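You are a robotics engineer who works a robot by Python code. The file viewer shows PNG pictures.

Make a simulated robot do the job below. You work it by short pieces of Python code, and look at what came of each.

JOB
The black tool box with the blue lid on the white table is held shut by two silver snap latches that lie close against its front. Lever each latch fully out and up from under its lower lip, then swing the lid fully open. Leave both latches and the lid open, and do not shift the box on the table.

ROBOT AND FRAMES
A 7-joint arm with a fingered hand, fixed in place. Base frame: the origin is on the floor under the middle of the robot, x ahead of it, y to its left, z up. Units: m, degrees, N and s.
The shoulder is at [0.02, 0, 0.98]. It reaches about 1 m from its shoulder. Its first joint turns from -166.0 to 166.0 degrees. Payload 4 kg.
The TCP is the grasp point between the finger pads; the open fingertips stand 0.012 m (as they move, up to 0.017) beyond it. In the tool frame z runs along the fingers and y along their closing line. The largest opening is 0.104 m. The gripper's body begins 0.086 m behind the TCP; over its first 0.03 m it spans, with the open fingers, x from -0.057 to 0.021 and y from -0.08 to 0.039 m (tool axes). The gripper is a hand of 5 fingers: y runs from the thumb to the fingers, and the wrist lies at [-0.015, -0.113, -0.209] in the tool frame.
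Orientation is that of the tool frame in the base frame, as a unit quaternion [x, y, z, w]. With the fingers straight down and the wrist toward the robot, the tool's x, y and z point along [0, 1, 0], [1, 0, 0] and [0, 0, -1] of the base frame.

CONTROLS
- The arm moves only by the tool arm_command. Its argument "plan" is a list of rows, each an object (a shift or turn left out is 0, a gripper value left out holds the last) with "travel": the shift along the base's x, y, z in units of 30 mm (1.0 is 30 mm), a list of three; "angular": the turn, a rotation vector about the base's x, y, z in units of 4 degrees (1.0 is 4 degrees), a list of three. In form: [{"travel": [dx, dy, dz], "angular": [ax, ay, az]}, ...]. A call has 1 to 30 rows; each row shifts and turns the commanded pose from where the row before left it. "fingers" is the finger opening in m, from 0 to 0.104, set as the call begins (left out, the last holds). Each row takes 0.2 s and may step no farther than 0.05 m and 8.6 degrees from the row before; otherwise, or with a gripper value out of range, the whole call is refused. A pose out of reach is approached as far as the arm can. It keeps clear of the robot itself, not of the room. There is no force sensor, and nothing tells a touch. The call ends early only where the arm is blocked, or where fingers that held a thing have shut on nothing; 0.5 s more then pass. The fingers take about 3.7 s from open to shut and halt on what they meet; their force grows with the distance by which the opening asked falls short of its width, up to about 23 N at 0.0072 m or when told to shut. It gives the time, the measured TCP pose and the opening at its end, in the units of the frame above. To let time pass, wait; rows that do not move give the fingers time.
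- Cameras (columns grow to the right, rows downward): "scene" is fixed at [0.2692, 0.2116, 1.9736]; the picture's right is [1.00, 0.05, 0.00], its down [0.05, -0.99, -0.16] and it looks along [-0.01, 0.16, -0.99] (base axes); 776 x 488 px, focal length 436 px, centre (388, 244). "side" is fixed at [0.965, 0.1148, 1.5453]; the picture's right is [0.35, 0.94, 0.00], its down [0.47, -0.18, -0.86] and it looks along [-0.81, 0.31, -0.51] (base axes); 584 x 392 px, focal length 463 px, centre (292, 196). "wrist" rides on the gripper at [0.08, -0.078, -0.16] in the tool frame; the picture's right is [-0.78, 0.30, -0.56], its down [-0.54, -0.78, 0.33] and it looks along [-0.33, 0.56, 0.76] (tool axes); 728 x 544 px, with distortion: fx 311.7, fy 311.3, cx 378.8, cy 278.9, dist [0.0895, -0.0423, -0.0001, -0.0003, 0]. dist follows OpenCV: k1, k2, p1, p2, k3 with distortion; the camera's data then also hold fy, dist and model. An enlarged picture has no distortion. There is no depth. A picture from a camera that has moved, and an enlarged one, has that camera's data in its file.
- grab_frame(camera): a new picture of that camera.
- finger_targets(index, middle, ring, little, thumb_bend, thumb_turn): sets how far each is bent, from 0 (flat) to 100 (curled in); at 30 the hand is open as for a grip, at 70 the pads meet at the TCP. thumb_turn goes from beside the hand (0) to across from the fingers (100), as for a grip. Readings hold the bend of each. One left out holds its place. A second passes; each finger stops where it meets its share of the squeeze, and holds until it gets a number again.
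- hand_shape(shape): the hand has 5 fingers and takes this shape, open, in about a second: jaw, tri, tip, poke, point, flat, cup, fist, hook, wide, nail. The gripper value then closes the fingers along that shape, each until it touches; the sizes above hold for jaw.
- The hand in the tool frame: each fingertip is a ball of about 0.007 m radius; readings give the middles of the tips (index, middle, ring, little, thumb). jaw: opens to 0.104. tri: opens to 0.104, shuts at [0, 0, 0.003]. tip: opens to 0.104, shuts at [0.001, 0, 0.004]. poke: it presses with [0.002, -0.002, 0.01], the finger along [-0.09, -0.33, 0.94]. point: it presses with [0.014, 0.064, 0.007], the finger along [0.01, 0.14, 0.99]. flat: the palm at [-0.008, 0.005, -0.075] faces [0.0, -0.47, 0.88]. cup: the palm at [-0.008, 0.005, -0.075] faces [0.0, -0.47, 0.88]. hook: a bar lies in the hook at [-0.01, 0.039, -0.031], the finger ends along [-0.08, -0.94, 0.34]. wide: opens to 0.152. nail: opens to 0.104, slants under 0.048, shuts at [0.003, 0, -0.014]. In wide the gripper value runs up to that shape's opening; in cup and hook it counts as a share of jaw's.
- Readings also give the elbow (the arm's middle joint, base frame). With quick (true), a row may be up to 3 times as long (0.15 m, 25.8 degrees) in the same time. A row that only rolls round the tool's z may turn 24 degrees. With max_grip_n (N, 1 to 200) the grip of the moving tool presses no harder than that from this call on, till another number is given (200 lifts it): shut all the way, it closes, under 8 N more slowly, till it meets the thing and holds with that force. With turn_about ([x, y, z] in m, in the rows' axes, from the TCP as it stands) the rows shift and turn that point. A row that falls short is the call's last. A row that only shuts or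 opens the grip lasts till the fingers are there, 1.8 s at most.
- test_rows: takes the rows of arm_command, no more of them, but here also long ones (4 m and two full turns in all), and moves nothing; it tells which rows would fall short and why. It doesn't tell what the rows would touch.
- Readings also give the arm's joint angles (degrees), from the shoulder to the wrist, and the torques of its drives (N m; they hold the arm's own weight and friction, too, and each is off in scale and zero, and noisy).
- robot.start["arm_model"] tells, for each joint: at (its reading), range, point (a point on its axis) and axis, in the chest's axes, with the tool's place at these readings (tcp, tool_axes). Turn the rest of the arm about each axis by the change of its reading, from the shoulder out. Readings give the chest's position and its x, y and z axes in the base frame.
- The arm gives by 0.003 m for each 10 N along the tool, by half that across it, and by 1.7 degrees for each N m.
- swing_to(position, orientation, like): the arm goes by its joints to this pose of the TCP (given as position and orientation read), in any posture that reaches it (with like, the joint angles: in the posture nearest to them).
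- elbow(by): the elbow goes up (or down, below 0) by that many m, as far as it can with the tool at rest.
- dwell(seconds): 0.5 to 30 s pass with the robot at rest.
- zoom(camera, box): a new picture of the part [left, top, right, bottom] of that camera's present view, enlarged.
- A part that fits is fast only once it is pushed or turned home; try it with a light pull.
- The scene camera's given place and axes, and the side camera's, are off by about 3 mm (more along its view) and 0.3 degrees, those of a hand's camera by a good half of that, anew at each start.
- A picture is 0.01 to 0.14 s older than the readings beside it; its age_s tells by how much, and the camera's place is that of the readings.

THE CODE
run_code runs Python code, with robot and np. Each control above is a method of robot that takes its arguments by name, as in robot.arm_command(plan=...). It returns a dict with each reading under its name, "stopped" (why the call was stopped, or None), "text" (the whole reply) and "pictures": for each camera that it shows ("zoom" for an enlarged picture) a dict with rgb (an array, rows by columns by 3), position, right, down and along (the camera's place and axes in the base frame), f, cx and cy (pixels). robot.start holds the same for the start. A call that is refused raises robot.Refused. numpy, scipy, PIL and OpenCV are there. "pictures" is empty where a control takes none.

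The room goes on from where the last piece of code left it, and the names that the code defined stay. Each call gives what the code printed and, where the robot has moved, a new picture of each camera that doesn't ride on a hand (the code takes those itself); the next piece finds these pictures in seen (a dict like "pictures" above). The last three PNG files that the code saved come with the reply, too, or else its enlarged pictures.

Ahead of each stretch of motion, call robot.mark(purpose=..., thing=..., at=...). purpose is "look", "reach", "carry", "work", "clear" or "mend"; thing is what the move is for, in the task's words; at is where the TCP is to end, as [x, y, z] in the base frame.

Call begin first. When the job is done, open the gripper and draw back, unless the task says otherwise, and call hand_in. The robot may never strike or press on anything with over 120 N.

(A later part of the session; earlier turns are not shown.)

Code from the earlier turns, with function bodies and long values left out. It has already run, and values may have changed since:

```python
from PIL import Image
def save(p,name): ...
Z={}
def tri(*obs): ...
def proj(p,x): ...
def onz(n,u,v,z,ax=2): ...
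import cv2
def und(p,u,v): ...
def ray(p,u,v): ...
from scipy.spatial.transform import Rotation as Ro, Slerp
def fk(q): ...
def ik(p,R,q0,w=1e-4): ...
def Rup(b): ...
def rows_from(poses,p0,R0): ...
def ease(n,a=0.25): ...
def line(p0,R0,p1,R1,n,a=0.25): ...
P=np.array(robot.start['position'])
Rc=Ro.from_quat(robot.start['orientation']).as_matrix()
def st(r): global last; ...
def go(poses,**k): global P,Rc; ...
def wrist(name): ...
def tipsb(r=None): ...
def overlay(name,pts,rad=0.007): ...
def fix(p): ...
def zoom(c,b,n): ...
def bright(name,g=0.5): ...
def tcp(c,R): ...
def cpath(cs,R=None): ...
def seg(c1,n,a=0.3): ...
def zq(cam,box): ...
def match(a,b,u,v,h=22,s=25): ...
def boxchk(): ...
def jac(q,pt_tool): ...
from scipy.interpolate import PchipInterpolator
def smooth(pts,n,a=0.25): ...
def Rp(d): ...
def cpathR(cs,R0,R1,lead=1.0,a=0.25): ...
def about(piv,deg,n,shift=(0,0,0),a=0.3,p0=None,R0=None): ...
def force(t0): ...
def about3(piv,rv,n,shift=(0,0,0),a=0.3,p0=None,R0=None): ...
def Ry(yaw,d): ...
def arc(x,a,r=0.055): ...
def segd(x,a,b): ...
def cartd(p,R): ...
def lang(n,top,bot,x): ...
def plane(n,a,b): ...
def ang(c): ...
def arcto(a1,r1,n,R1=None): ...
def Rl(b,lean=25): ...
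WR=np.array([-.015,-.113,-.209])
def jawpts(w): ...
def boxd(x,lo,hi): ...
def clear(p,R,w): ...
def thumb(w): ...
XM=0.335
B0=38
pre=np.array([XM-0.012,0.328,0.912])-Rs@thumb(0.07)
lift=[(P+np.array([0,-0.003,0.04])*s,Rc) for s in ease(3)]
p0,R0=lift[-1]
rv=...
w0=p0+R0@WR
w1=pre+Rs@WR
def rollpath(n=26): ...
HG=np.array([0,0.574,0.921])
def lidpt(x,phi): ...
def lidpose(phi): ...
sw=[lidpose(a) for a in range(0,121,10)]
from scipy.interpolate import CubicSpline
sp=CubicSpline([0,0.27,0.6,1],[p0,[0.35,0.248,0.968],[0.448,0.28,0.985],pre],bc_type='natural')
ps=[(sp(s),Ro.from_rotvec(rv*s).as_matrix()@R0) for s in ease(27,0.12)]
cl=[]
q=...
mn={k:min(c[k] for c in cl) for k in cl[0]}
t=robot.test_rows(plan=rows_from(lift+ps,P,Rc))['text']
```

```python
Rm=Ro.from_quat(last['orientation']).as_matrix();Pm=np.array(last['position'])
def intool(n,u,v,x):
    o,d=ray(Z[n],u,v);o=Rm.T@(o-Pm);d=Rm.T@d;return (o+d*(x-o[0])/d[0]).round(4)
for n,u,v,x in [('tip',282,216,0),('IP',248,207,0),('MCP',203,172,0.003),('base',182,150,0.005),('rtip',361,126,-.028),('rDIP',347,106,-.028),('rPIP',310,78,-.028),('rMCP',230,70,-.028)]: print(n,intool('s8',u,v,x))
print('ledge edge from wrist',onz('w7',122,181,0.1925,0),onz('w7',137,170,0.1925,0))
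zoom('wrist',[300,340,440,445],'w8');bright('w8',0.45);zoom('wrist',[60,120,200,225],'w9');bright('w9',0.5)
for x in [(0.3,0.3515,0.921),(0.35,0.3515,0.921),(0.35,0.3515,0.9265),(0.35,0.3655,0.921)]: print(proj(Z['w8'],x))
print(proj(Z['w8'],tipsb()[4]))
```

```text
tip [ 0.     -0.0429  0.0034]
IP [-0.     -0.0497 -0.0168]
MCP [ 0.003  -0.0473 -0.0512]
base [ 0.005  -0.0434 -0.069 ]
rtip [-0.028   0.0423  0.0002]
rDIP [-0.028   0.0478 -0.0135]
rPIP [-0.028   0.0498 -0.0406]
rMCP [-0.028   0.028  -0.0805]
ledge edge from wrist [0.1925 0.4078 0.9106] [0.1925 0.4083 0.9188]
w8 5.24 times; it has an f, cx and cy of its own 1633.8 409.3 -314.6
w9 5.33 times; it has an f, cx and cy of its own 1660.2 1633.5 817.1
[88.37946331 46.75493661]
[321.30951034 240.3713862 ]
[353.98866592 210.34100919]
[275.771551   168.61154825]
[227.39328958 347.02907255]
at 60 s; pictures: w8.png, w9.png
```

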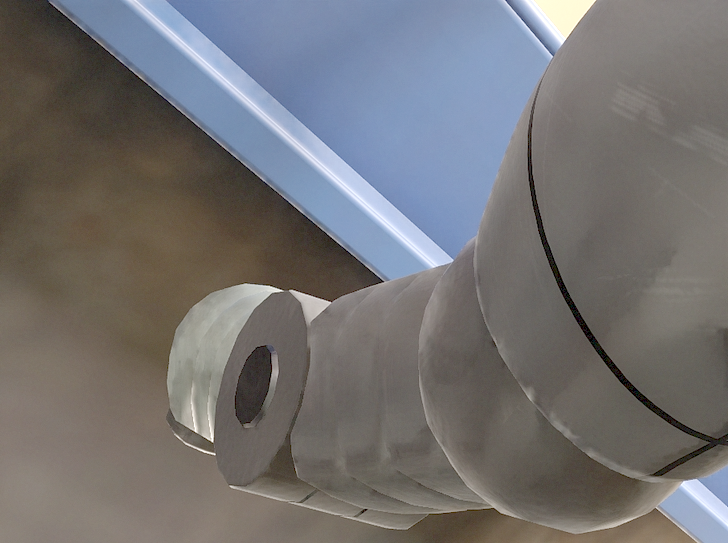

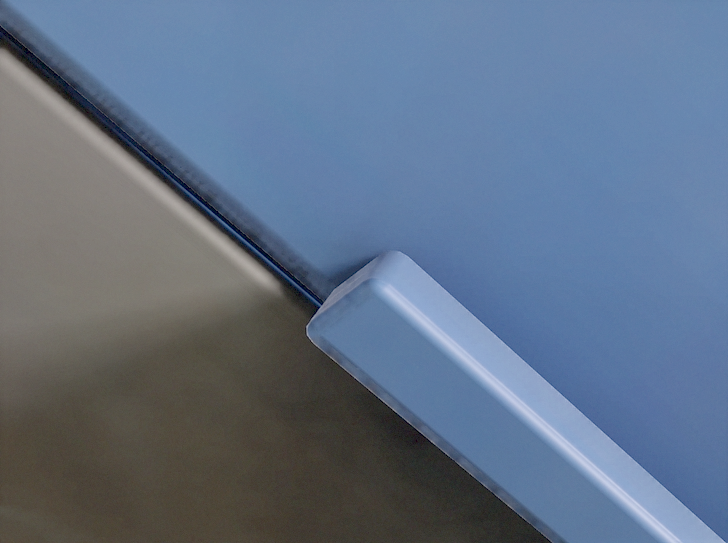

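```python
HG=np.array([0,0.574,0.922])
def chain(nodes):
    out=[]
    for (a,ra),(b,rb) in zip(nodes[:-1],nodes[1:]):
        for s in np.linspace(0,1,12): out.append(np.r_[np.array(a)*(1-s)+np.array(b)*s,ra*(1-s)+rb*s])
    return np.array(out)
def handm(w):
    h=w/2+0.007;d=0.042-h
    th=chain([((0,-h-.001,.003),.008),((0,-h-.008-0.2*d,-.017),.0095),((.003,-.047+.4*d,-.051),.012),((.005,-.04,-.08),.019)])
    fi=np.vstack([chain([((x,h,.004+dz),.007),((x,h+.006+0.2*d,-.012+dz),.008),((x,.05-.5*d,-.039),.009),((x,.028,-.08),.012)]) for x,dz in [(.006,0),(-.011,0),(-.028,-.004)]])
    return th,fi
def gap(ch,p,R,phi):
    X=p+ch[:,:3]@R.T;X=HG+(X-HG)@Ro.from_rotvec([np.radians(phi),0,0]).as_matrix().T
    def rd(lo,hi): return np.linalg.norm(np.maximum(0,np.maximum(np.array(lo)-X[:,1:],X[:,1:]-np.array(hi))),axis=1)
    return (np.minimum(rd((0.3645,0.922),(0.574,0.9585)),rd((0.352,0.922),(0.365,0.9275)))-ch[:,3]).min(),X
def play(p,R,w,phi):
    th,fi=handm(w);A=np.arange(phi-6,phi+12,0.1)
    ok=[a for a in A if gap(th,p,R,a)[0]>0 and gap(fi,p,R,a)[0]>0]
    if not ok: return None
    return round(ok[0],1),round(ok[-1],1),'thumb y',gap(th,p,R,ok[0])[1][0,1].round(3),'idx/mid y',gap(fi,p,R,ok[-1])[1][[0,36],1].round(3)
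fb=PchipInterpolator([0,25,70,110,120],[B0,42,70,103,109]);fy=PchipInterpolator([-2,5,20,55,120],[0.354,0.354,0.364,0.383,0.387])
def lidpose(phi,w):
    R=Rl(float(fb(max(phi,0))));return lidpt([XM,float(fy(phi)),0.9145],phi)-R@thumb(w),R
for a in [0,3,6,10,15,20,30,40,50,60,70,80,90,100,110,120]:
    print(a,[play(*lidpose(a,w),w,a) for w in (0.07,0.056)])
```

```text
0 [(np.float64(-6.0), np.float64(4.5), 'thumb y', np.float64(0.354), 'idx/mid y', array([0.405, 0.399])), (np.float64(-6.0), np.float64(0.7), 'thumb y', np.float64(0.354), 'idx/mid y', array([0.4  , 0.394]))]
3 [(np.float64(-3.0), np.float64(8.3), 'thumb y', np.float64(0.354), 'idx/mid y', array([0.401, 0.395])), (np.float64(-3.0), np.float64(4.4), 'thumb y', np.float64(0.354), 'idx/mid y', array([0.397, 0.391]))]
6 [(np.float64(0.0), np.float64(12.0), 'thumb y', np.float64(0.355), 'idx/mid y', array([0.397, 0.391])), (np.float64(0.0), np.float64(8.0), 'thumb y', np.float64(0.355), 'idx/mid y', array([0.393, 0.387]))]
10 [(np.float64(4.0), np.float64(16.8), 'thumb y', np.float64(0.356), 'idx/mid y', array([0.394, 0.387])), (np.float64(4.0), np.float64(12.7), 'thumb y', np.float64(0.356), 'idx/mid y', array([0.391, 0.385]))]
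15 [(np.float64(15.3), np.float64(22.7), 'thumb y', np.float64(0.36), 'idx/mid y', array([0.391, 0.385])), (np.float64(15.2), np.float64(18.5), 'thumb y', np.float64(0.36), 'idx/mid y', array([0.39 , 0.383]))]
20 [(np.float64(20.2), np.float64(28.4), 'thumb y', np.float64(0.364), 'idx/mid y', array([0.389, 0.382])), (np.float64(20.0), np.float64(24.2), 'thumb y', np.float64(0.364), 'idx/mid y', array([0.389, 0.382]))]
30 [(np.float64(30.0), np.float64(39.3), 'thumb y', np.float64(0.371), 'idx/mid y', array([0.385, 0.378])), (np.float64(30.0), np.float64(35.1), 'thumb y', np.float64(0.371), 'idx/mid y', array([0.386, 0.379]))]
40 [(np.float64(40.1), np.float64(49.7), 'thumb y', np.float64(0.378), 'idx/mid y', array([0.383, 0.376])), (np.float64(40.0), np.float64(45.6), 'thumb y', np.float64(0.378), 'idx/mid y', array([0.386, 0.379]))]
50 [(np.float64(50.0), np.float64(59.6), 'thumb y', np.float64(0.382), 'idx/mid y', array([0.383, 0.376])), (np.float64(50.0), np.float64(55.7), 'thumb y', np.float64(0.382), 'idx/mid y', array([0.387, 0.38 ]))]
60 [(np.float64(60.0), np.float64(69.4), 'thumb y', np.float64(0.384), 'idx/mid y', array([0.381, 0.374])), (np.float64(60.0), np.float64(65.6), 'thumb y', np.float64(0.384), 'idx/mid y', array([0.385, 0.378]))]
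70 [(np.float64(70.1), np.float64(79.5), 'thumb y', np.float64(0.385), 'idx/mid y', array([0.378, 0.371])), (np.float64(70.1), np.float64(75.4), 'thumb y', np.float64(0.385), 'idx/mid y', array([0.383, 0.376]))]
80 [(np.float64(80.1), np.float64(89.5), 'thumb y', np.float64(0.386), 'idx/mid y', array([0.376, 0.369])), (np.float64(80.1), np.float64(85.2), 'thumb y', np.float64(0.386), 'idx/mid y', array([0.382, 0.375]))]
90 [(np.float64(90.1), np.float64(99.4), 'thumb y', np.float64(0.387), 'idx/mid y', array([0.375, 0.368])), (np.float64(90.1), np.float64(95.1), 'thumb y', np.float64(0.387), 'idx/mid y', array([0.381, 0.374]))]
100 [(np.float64(100.1), np.float64(109.3), 'thumb y', np.float64(0.387), 'idx/mid y', array([0.374, 0.367])), (np.float64(100.1), np.float64(105.0), 'thumb y', np.float64(0.387), 'idx/mid y', array([0.38 , 0.373]))]
110 [(np.float64(110.1), np.float64(119.0), 'thumb y', np.float64(0.387), 'idx/mid y', array([0.371, 0.364])), (np.float64(110.1), np.float64(115.1), 'thumb y', np.float64(0.387), 'idx/mid y', array([0.377, 0.37 ]))]
120 [(np.float64(120.1), np.float64(129.1), 'thumb y', np.float64(0.388), 'idx/mid y', array([0.365, 0.358])), (np.float64(120.1), np.float64(124.8), 'thumb y', np.float64(0.388), 'idx/mid y', array([0.373, 0.366]))]
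at 60 s; pictures: none, as the robot has not moved
```

```python
fy=PchipInterpolator([-2,4,10,20,55,120],[0.3545,0.355,0.360,0.368,0.385,0.390])
refS=zq('side',[255,325,355,392])['rgb'].copy();refC=zq('scene',[440,240,520,290])['rgb'].copy()
pc=zq('scene',[440,240,520,290]);uvC=proj(pc,(0.4775,0.299,0.885)).round().astype(int)
def bodychk():
    a=match(refS,zq('side',[255,325,355,392])['rgb'],250,285);b=match(refC,zq('scene',[440,240,520,290])['rgb'],*uvC);print('body (0.27 mm/px) side',a,'scene',b);return a,b
ct=thumb(0.07);c0=P+Rc@ct
p1,R1=lidpose(2.0,0.07)
ps=cpath(smooth([c0,[XM-0.004,0.345,0.9095],[XM,0.3542,0.911],p1+R1@ct],7,0.25))
robot.mark(purpose='work',thing='lid',at=ps[-1][0].tolist())
tfree=np.array(last['joint torques'])
go(ps);force(tfree);a,b=bodychk()
lm=match(Z['s1']['rgb'],zq('side',[280,320,370,380])['rgb'],440,328,s=36);print('lid',lm)
if max(abs(a[0]),abs(a[1]))<=2 and lm[1]<-10:
    ps=[lidpose(2+53*s,0.07-0.012*min(1,(i+1)/3)) for i,s in enumerate(ease(13,0.2))]
    robot.mark(purpose='work',thing='lid',at=ps[-1][0].tolist())
    go(ps,fingers=0.058);bodychk()
wrist('w7');zoom('side',[220,100,500,392],'s8');overlay('s8',tipsb())
```

```text
t 61.7 stopped None pos [0.3343 0.3794 0.9555] err mm [ 0.4  0.4 -1.5] rot err [ 0.   -0.1   0.06]
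 bend [43.0, 43.0, 43.0, 45.0, 43.0, 99.0] w 0.07 
 q [89.1, -42.8, 113.8, 135.8, -27.9, -93.5, 28.9] 
 tau [-0.48, 10.93, -6.7, -2.6, 0.98, -1.84, 0.07] elbow [0.0178, 0.2578, 1.2598]
 tips tool [[0.0056, 0.0416, 0.0036], [-0.011, 0.0415, 0.004], [-0.028, 0.0425, -0.0002], [-0.0422, 0.0419, -0.0121], [-0.0005, -0.0454, 0.0021]]
 tips base [[0.3307, 0.4094, 0.9848], [0.3459, 0.4042, 0.9889], [0.3595, 0.3961, 0.9964], [0.3673, 0.3825, 1.0063], [0.3357, 0.3528, 0.9187]]
force by hand [-1.2 -1.1  4. ] [-0.79  0.44 -0.5   0.03 -0.02  0.08 -0.02]
body (0.27 mm/px) side (0, 0, 1.0) scene (0, 0, 1.0)
lid (6, -18, 1.0)
t 64.8 stopped None pos [0.3342 0.4907 1.094 ] err mm [0.3 1.2 0.6] rot err [ 0.02 -0.21  0.09]
 bend [47.0, 48.0, 48.0, 48.0, 48.0, 100.0] w 0.0578 
 q [57.9, -30.1, 88.6, 109.5, -68.0, -46.3, 62.0] 
 tau [0.29, 6.77, -6.16, -6.18, 0.74, -0.01, 0.13] elbow [-0.0821, 0.1604, 1.3104]
 tips tool [[0.0063, 0.0354, 0.0041], [-0.0109, 0.0363, 0.0037], [-0.0278, 0.0374, -0.0004], [-0.0432, 0.0389, -0.0123], [0.0006, -0.036, 0.0032]]
 tips base [[0.3301, 0.5243, 1.1069], [0.3455, 0.5211, 1.1139], [0.3591, 0.5164, 1.1238], [0.368, 0.5088, 1.1394], [0.3351, 0.4615, 1.0726]]
body (0.27 mm/px) side (0, 0, 0.96) scene (0, 0, 1.0)
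s8 1.34 times; it has an f, cx and cy of its own 621.0 200.7 128.9
at 65 s; pictures: scene, side, w7.png, s8.png
```

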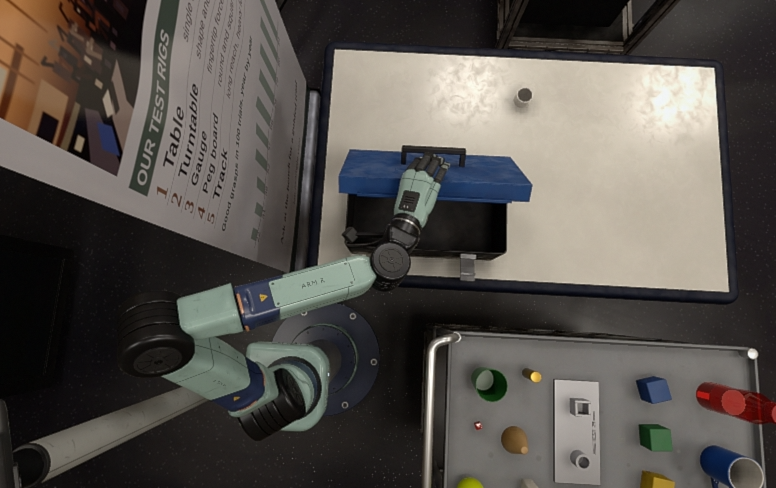

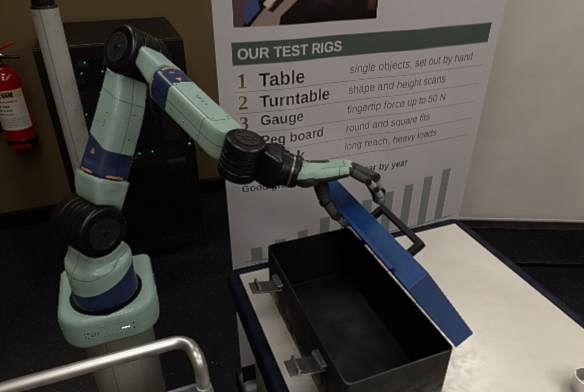

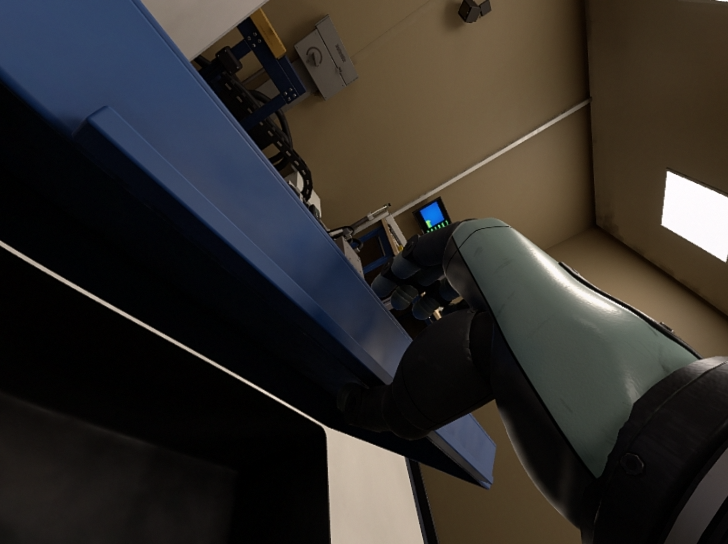

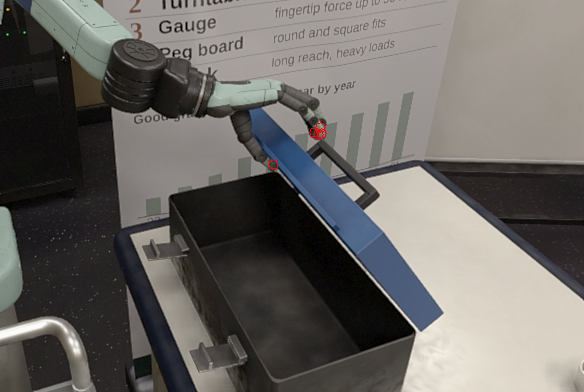

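```python
zoom('side',[370,245,510,360],'s9');zoom('scene',[470,140,560,215],'t5');zoom('side',[300,150,420,240],'s10');overlay('s10',tipsb())
for n,uv in [('front top',(384,233)),('front bot',(357,257)),('back top',(443,313)),('back bot',(421,331))]: print(n,onz('s8',*uv,0.5497,0))
```

```text
s9 3.41 times; it has an f, cx and cy of its own 1576.8 -212.5 -167.0
t5 6.51 times; it has an f, cx and cy of its own 2835.2 -438.3 676.7
s10 4.36 times; it has an f, cx and cy of its own 2014.8 -4.2 200.4
front top [0.5497 0.484  1.1117]
front bot [0.5497 0.4539 1.0873]
back top [0.5497 0.602  0.9458]
back bot [0.5497 0.5729 0.9247]
at 65 s; pictures: s9.png, t5.png, s10.png
```

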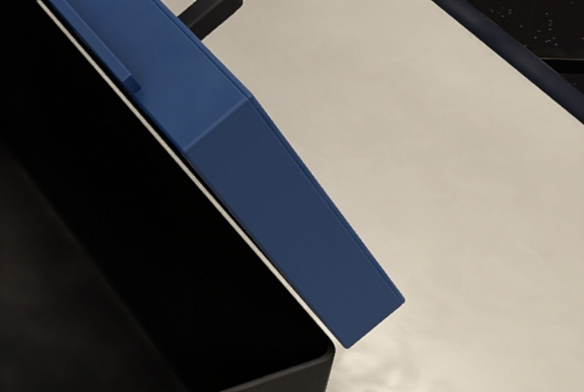

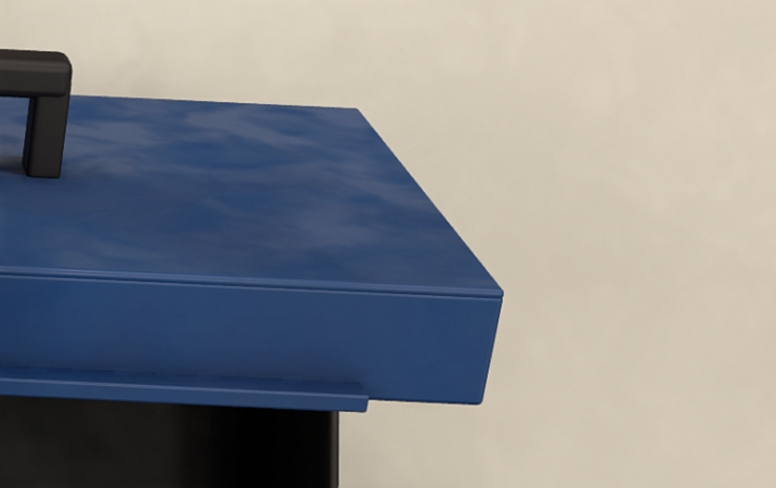

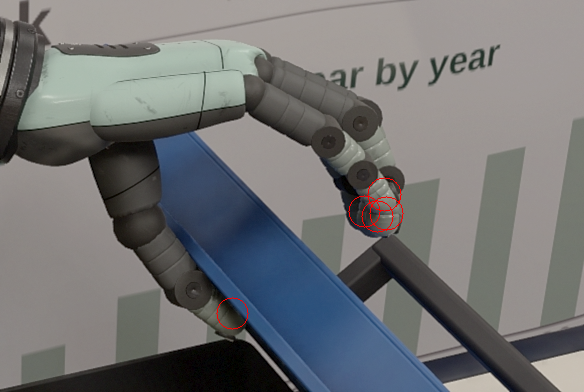

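```python
ps=[lidpose(55+34*s,0.058-0.011*min(1,(i+1)/2)) for i,s in enumerate(ease(9,0.25))]
t=robot.test_rows(plan=rows_from(ps,P,Rc))['text'];print(t)
robot.mark(purpose='work',thing='lid',at=ps[-1][0].tolist())
go(ps,fingers=0.047);bodychk()
def lidang():
    p=zq('side',[400,180,584,380]);im=p['rgb'].astype(float)
    mask=(im[...,2]>1.45*im[...,0]+4)&(im[...,2]>38);best=[]
    cn=[(x,y,z) for x in (0.152,0.5497) for y in (0.3645,0.573) for z in (0.921,0.957)]
    for a in np.arange(60,150,0.5):
        h=cv2.convexHull(np.array([proj(p,lidpt(c,a)) for c in cn],np.float32));m=np.zeros(mask.shape,np.uint8);cv2.fillConvexPoly(m,h.round().astype(int),1)
        best.append(((m.astype(bool)&mask).sum()/(m.astype(bool)|mask).sum(),a))
    Z['s9']=p;save(p,'s9.png');return max(best)
print(lidang())
wrist('w7');zoom('side',[330,130,480,250],'s10');overlay('s10',tipsb())
```

```text
every row is in reach
fingertips at the last pose, as now bent (base frame): [[0.331, 0.631, 1.108], [0.346, 0.63, 1.116], [0.36, 0.631, 1.126], [0.368, 0.631, 1.144], [0.336, 0.559, 1.107]]
t 67.1 stopped None pos [0.3343 0.5947 1.111 ] err mm [ 0.4  0.7 -0.6] rot err [-0.   -0.07  0.11]
 bend [52.0, 51.0, 51.0, 52.0, 52.0, 100.0] w 0.0473 
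 q [73.7, -48.1, 92.7, 72.2, -104.9, -59.7, 108.7] 
 tau [1.1, 14.44, -9.42, -4.14, 0.28, 1.0, 0.1] elbow [-0.0579, 0.2718, 1.2348]
 tips tool [[0.006, 0.0295, 0.0035], [-0.0108, 0.0305, 0.004], [-0.0281, 0.0316, 0.0002], [-0.0426, 0.0327, -0.0119], [-0.0002, -0.032, 0.0031]]
 tips base [[0.3303, 0.6245, 1.1075], [0.3457, 0.6251, 1.1142], [0.3598, 0.6254, 1.125], [0.3678, 0.6253, 1.1421], [0.3359, 0.563, 1.1059]]
body (0.27 mm/px) side (0, 0, 0.83) scene (0, 0, 1.0)
(np.float64(0.6091730029753102), np.float64(92.0))
s10 3.27 times; it has an f, cx and cy of its own 1511.1 -77.1 215.6
at 67 s; pictures: scene, side, s9.png, w7.png, s10.png
```

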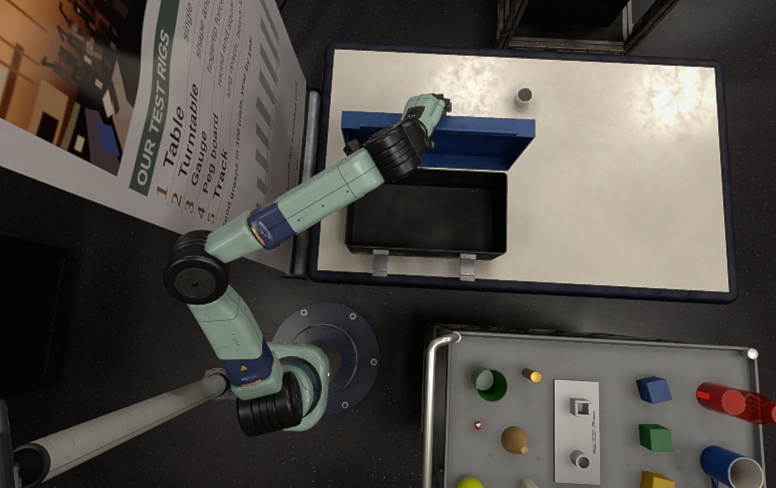

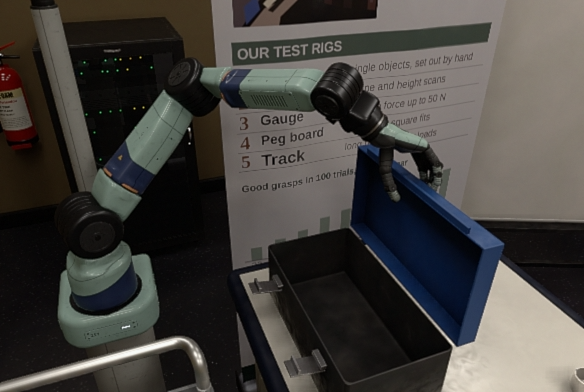

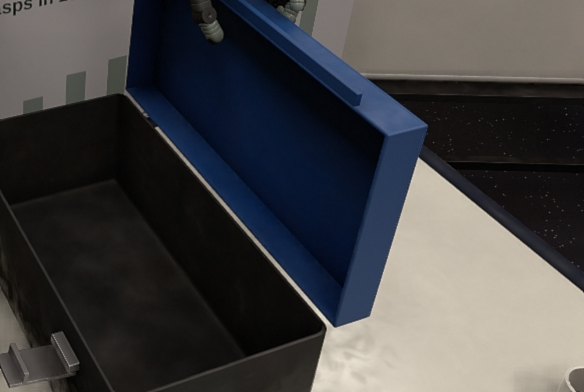

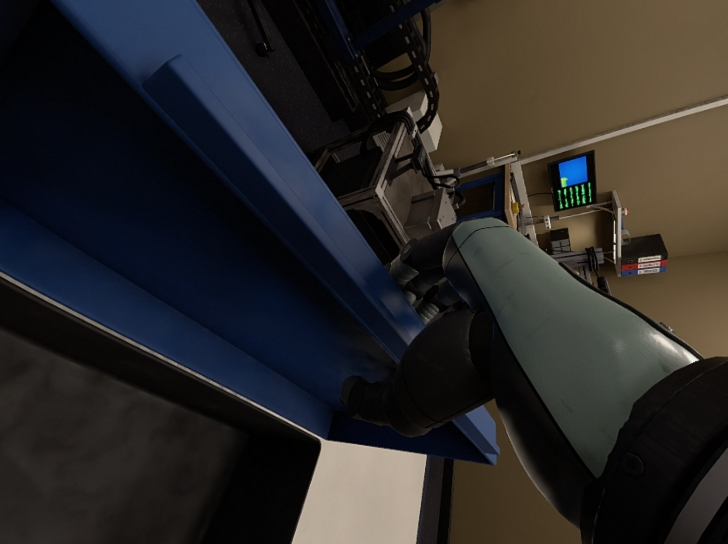

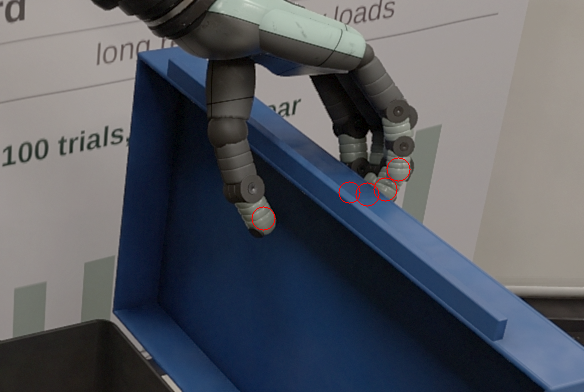

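```python
def cornerang(uv):
    x=onz('s9',*uv,0.5497,0);a=np.degrees(np.arctan2(x[2]-0.922,0.574-x[1])-np.arctan2(0.036,0.2095));print('corner',x,'lid angle',round(a,1))
cornerang((427,128))
ps=about3(HG,[-8,0,0],10,shift=(0,0,-0.005),a=0.25)
ps=[(p,Rl(float(fb(89))+6*s)) for (p,R),s in zip(ps,ease(10))]
th,fi=handm(0.104);print([ (a,round(gap(th,*ps[-1],a)[0],3),round(gap(fi,*ps[-1],a)[0],3),gap(fi,*ps[-1],a)[1][0,1].round(3)) for a in (92,95,100,105,108,110)])
t=robot.test_rows(plan=rows_from(ps,P,Rc))['text'];print(t)
robot.mark(purpose='work',thing='lid',at=ps[-1][0].tolist())
go(ps,fingers=0.104);bodychk();print(lidang())
wrist('w7');zoom('side',[360,130,510,250],'s10');overlay('s10',tipsb())
```

```text
corner [0.5497 0.6162 1.1274] lid angle 91.9
[(92, np.float64(0.001), np.float64(0.039), np.float64(0.398)), (95, np.float64(0.01), np.float64(0.033), np.float64(0.394)), (100, np.float64(0.026), np.float64(0.023), np.float64(0.386)), (105, np.float64(0.042), np.float64(0.009), np.float64(0.381)), (108, np.float64(0.053), np.float64(-0.001), np.float64(0.378)), (110, np.float64(0.061), np.float64(-0.007), np.float64(0.377))]
every row is in reach
fingertips at the last pose, as now bent (base frame): [[0.331, 0.65, 1.095], [0.346, 0.652, 1.102], [0.36, 0.653, 1.113], [0.369, 0.655, 1.13], [0.336, 0.589, 1.101]]
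t 69.7 stopped None pos [0.3339 0.6209 1.1035] err mm [-0.   0.7  1.5] rot err [ 0.07  0.18 -0.15]
 bend [37.0, 30.0, 30.0, 31.0, 34.0, 97.0] w 0.0966 
 q [78.8, -52.6, 93.5, 62.1, -107.7, -65.5, 115.5] 
 tau [0.99, 15.53, -9.11, -2.86, -0.03, 0.67, 0.04] elbow [-0.0399, 0.296, 1.213]
 tips tool [[0.006, 0.0487, 0.0055], [-0.0109, 0.0599, 0.004], [-0.0273, 0.0587, 0.0004], [-0.0429, 0.0572, -0.0192], [0.0001, -0.0589, 0.0012]]
 tips base [[0.3309, 0.6694, 1.0945], [0.3456, 0.6808, 1.1026], [0.359, 0.6798, 1.1128], [0.3649, 0.6791, 1.1372], [0.3342, 0.562, 1.1041]]
body (0.27 mm/px) side (0, 0, 0.82) scene (0, 0, 1.0)
(np.float64(0.7902447431920028), np.float64(102.5))
s10 3.27 times; it has an f, cx and cy of its own 1511.1 -175.1 215.6
at 71 s; pictures: scene, side, s9.png, w7.png, s10.png
```

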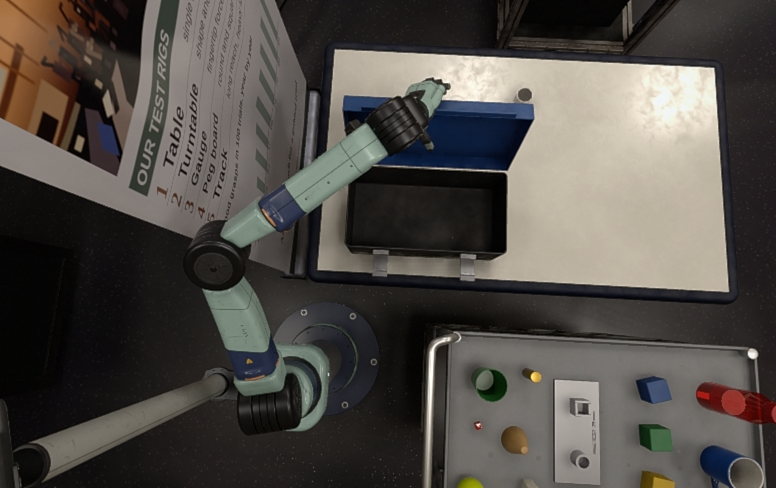

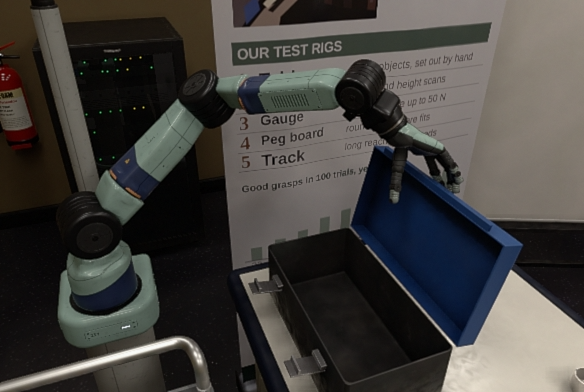

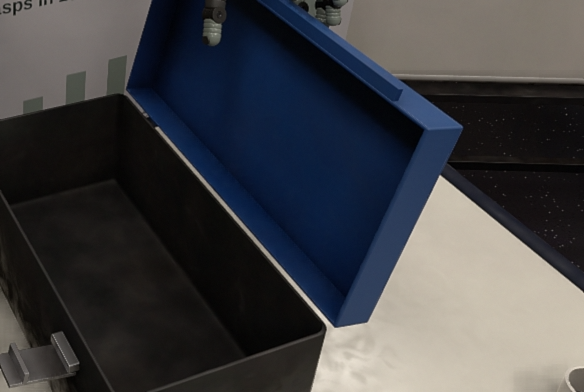

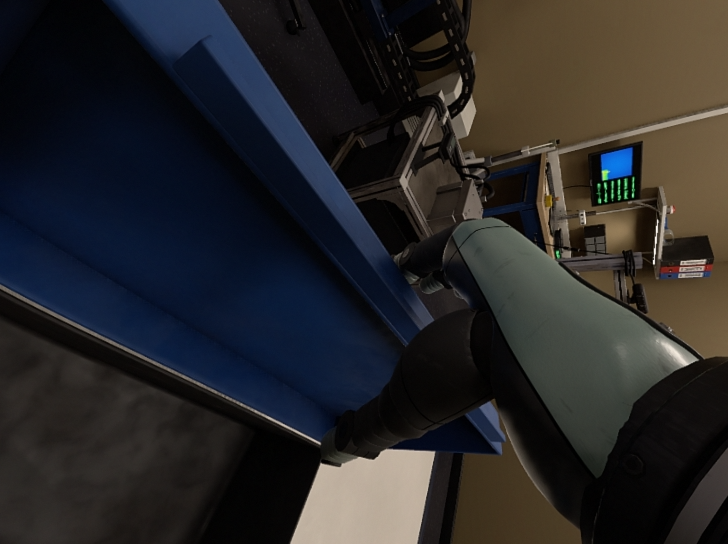

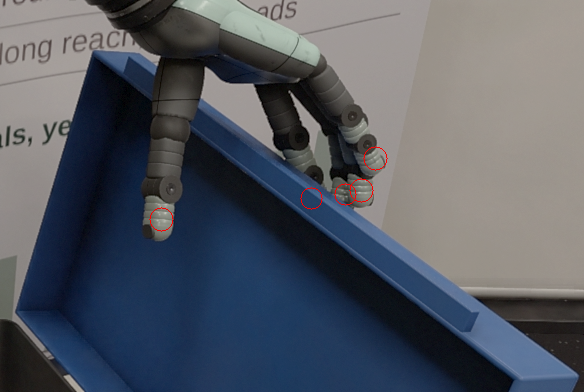

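```python
cornerang((463,128))
print(robot.test_rows(plan=[{'travel':[0,0,0]}])['text'])
zoom('wrist',[350,215,490,320],'w8');bright('w8',0.55);zoom('scene',[400,60,480,112],'t5');
```

```text
corner [0.5497 0.655  1.1172] lid angle 102.8
every row is in reach
fingertips at the last pose, as now bent (base frame): [[0.33, 0.68, 1.095], [0.346, 0.68, 1.102], [0.36, 0.68, 1.112], [0.365, 0.679, 1.136], [0.336, 0.562, 1.102]]
w8 5.18 times; it has an f, cx and cy of its own 1614.9 153.2 330.1
t5 9.39 times; it has an f, cx and cy of its own 4089.3 -100.0 1726.8
at 73 s; pictures: scene, side, w8.png, t5.png
```

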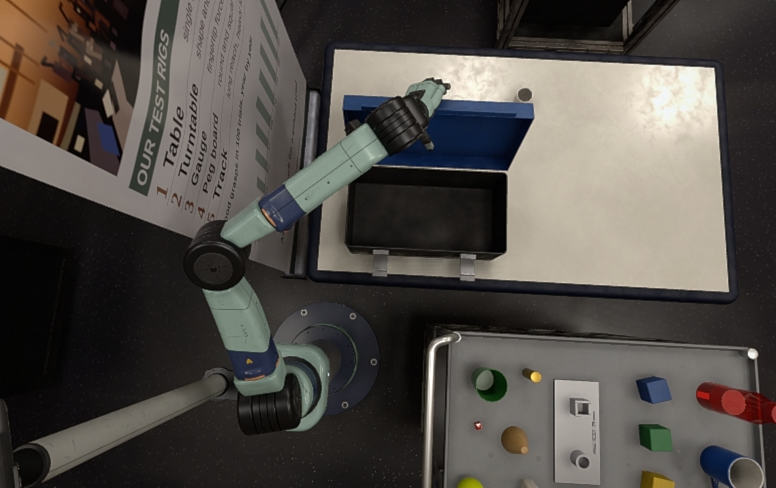

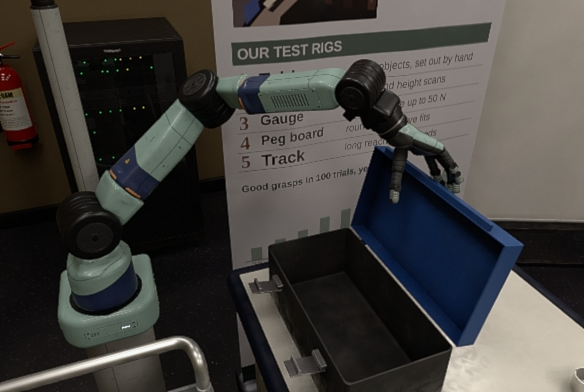

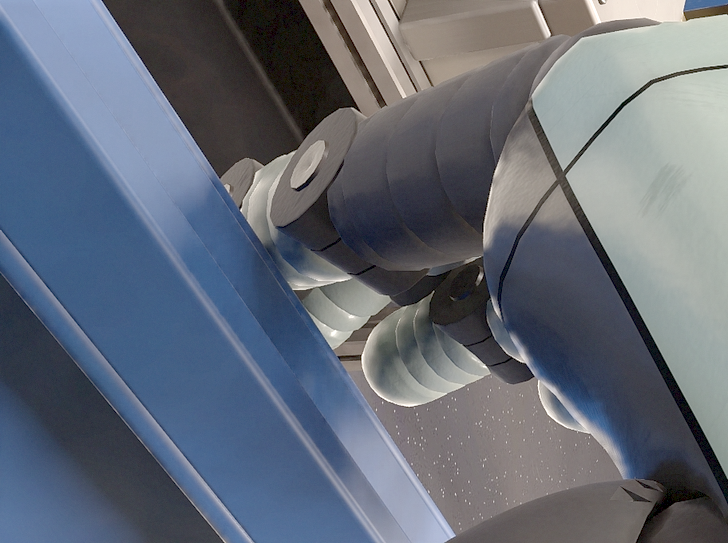

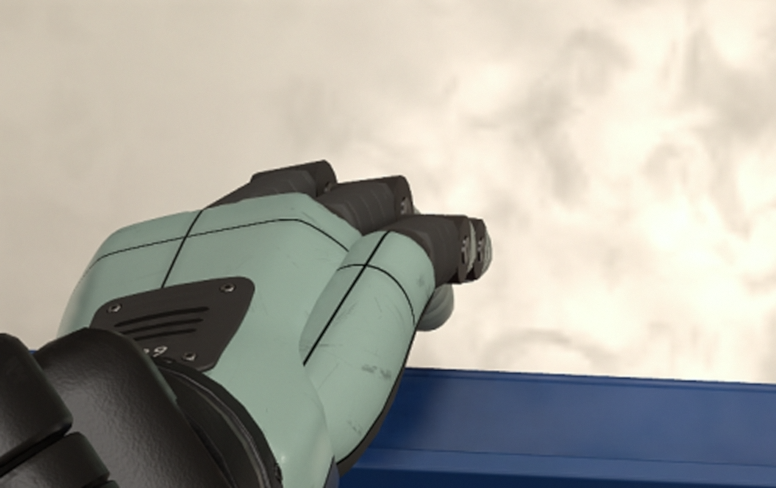

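```python
import time
ref9=Z['s9']['rgb'].copy()
def lidnow():
    p=zq('side',[400,180,584,380]);m=match(ref9,p['rgb'],455,132,h=18,s=40);Z['s9']=p;print(m,end=' ');cornerang((463+m[0],128+m[1]))
refL=zq('side',[495,225,555,265])['rgb'].copy()
for i in range(3):
    lidnow();print(match(refL,zq('side',[495,225,555,265])['rgb'],270,190,h=35));time.sleep(1.0)
save(Z['s9'],'s9.png');Image.fromarray(refL).save('L.png')
```

```text
(2, 0, 1.0) corner [0.5497 0.6572 1.1166] lid angle 103.4
(0, 0, 1.0)
(2, 0, 1.0) corner [0.5497 0.6572 1.1166] lid angle 103.4
(0, 0, 1.0)
(2, 0, 1.0) corner [0.5497 0.6572 1.1166] lid angle 103.4
(0, 0, 1.0)
at 73 s; pictures: s9.png, L.png
```

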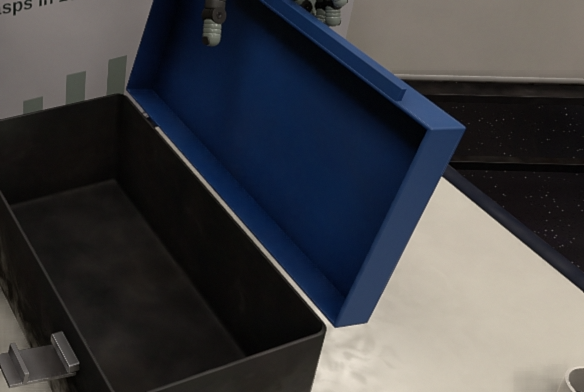

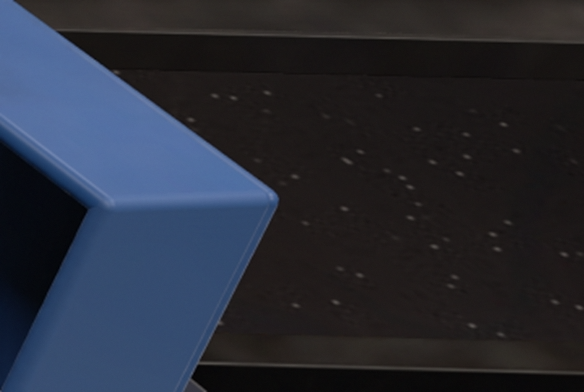

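```python
ct=np.zeros(3)
cs=smooth([P,P+[0,0,0.075],P+[0,-0.04,0.125],[0.334,0.45,1.26]],11,0.25)
ps=cpathR(cs,Rc,Rl(88),1.0,0.5)
th,fi=handm(0.104);print([(round(gap(th,*p,103.4)[0],3),round(gap(fi,*p,103.4)[0],3)) for p in ps])
t=robot.test_rows(plan=rows_from(ps,P,Rc))['text'];print(t)
if t.startswith('every'):
    robot.mark(purpose='clear',thing='lid',at=ps[-1][0].tolist())
    go(ps);bodychk();lidnow();print(match(refL,zq('side',[495,225,555,265])['rgb'],270,190,h=35))
zoom('side',[225,130,545,392],'f1');zoom('scene',[315,80,565,295],'f2');zoom('side',[235,265,345,385],'f3');
```

```text
[(np.float64(0.041), np.float64(0.014)), (np.float64(0.052), np.float64(0.014)), (np.float64(0.059), np.float64(0.028)), (np.float64(0.068), np.float64(0.052)), (np.float64(0.092), np.float64(0.064)), (np.float64(0.121), np.float64(0.075)), (np.float64(0.15), np.float64(0.087)), (np.float64(0.185), np.float64(0.107)), (np.float64(0.222), np.float64(0.133)), (np.float64(0.246), np.float64(0.152)), (np.float64(0.255), np.float64(0.159))]
every row is in reach
fingertips at the last pose, as now bent (base frame): [[0.33, 0.51, 1.257], [0.346, 0.51, 1.264], [0.36, 0.509, 1.274], [0.365, 0.506, 1.298], [0.336, 0.392, 1.257]]
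t 75.3 stopped None pos [0.3353 0.4516 1.2584] err mm [ 1.3  1.6 -1.6] rot err [-0.02  0.04  0.09]
 bend [30.0, 30.0, 30.0, 31.0, 34.0, 97.0] w 0.0985 
 q [67.9, -33.2, 77.5, 69.7, -117.2, -76.8, 107.8] 
 tau [0.54, 9.36, -7.06, -5.07, 0.34, 0.97, 0.11] elbow [-0.0598, 0.1925, 1.3001]
 tips tool [[0.0063, 0.0591, 0.0034], [-0.0109, 0.0599, 0.004], [-0.0273, 0.0587, 0.0004], [-0.0429, 0.0572, -0.0192], [-0.0006, -0.0597, 0.0008]]
 tips base [[0.3309, 0.5109, 1.2547], [0.3468, 0.5114, 1.2614], [0.3601, 0.5099, 1.2716], [0.366, 0.5076, 1.2959], [0.3363, 0.392, 1.2559]]
body (0.27 mm/px) side (0, 0, 0.62) scene (0, 0, 1.0)
(8, 1, 0.99) corner [0.5497 0.6642 1.1137] lid angle 105.4
(25, 4, 0.97)
f1 1.50 times; it has an f, cx and cy of its own 692.1 152.9 98.7
f2 2.27 times; it has an f, cx and cy of its own 989.0 270.0 372.2
f3 3.27 times; it has an f, cx and cy of its own 1511.1 298.5 -225.4
at 75 s; pictures: scene, side, f1.png, f2.png, f3.png
```

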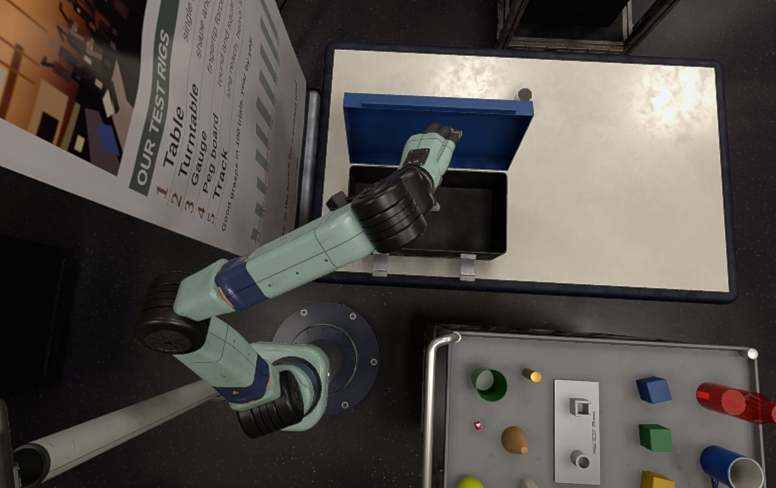

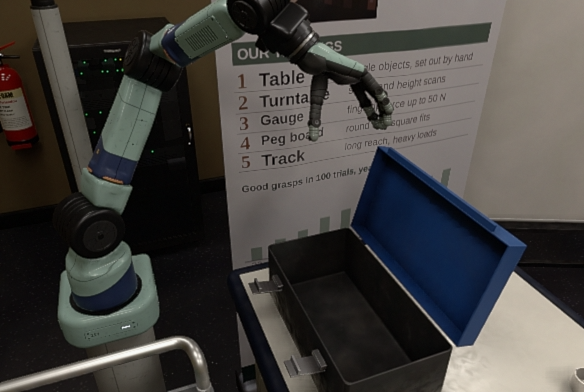

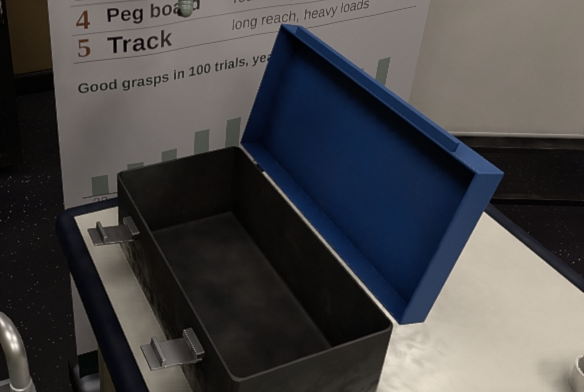

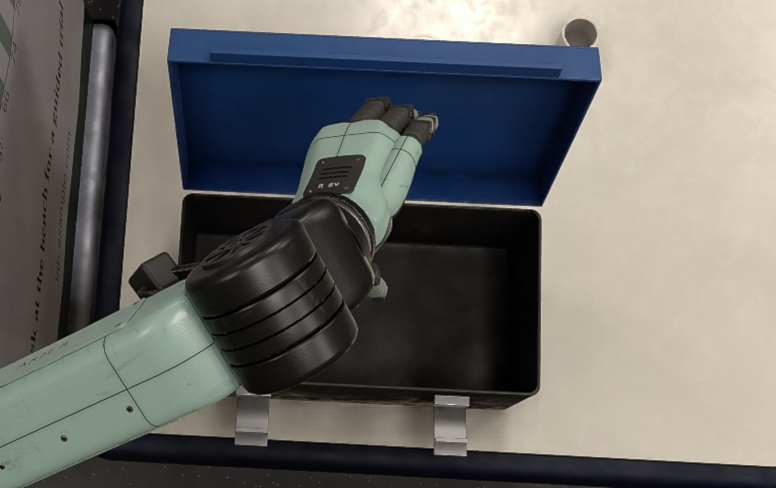

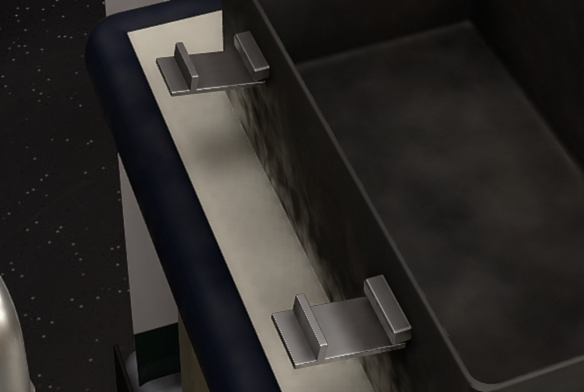

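```python
refM=zq('side',[500,225,560,265])['rgb'].copy()
r=robot.dwell(seconds=3);print(r['t'])
lidnow();print(match(refM,zq('side',[500,225,560,265])['rgb'],250,192,h=35,s=55));bodychk();save(Z['s9'],'s9.png')
```

```text
78.3
(8, 1, 0.99) corner [0.5497 0.6642 1.1137] lid angle 105.4
(0, 0, 1.0)
body (0.27 mm/px) side (0, 0, 0.62) scene (0, 0, 1.0)
at 78 s; pictures: scene, side, s9.png
```

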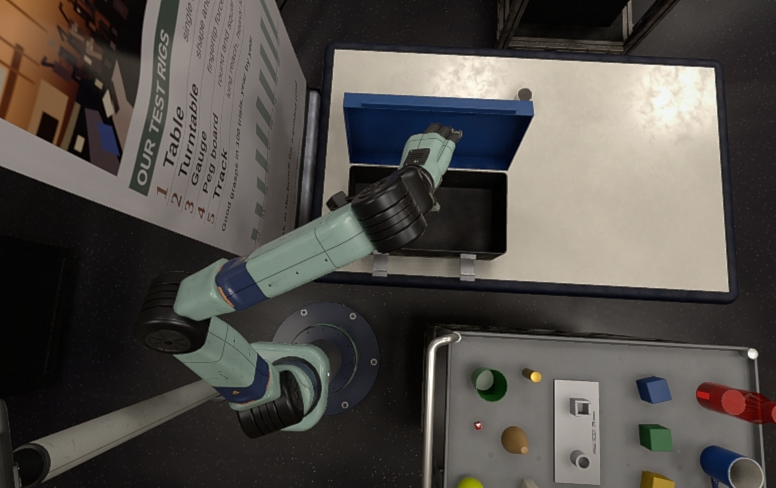

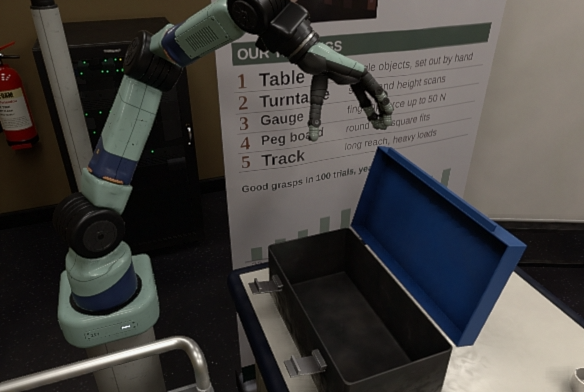

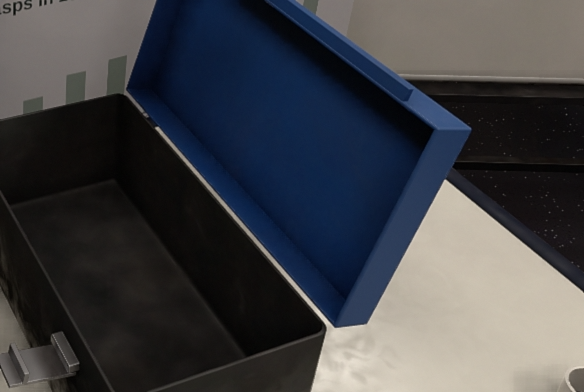

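Request:
hand_in()

```text
Handed in.
```

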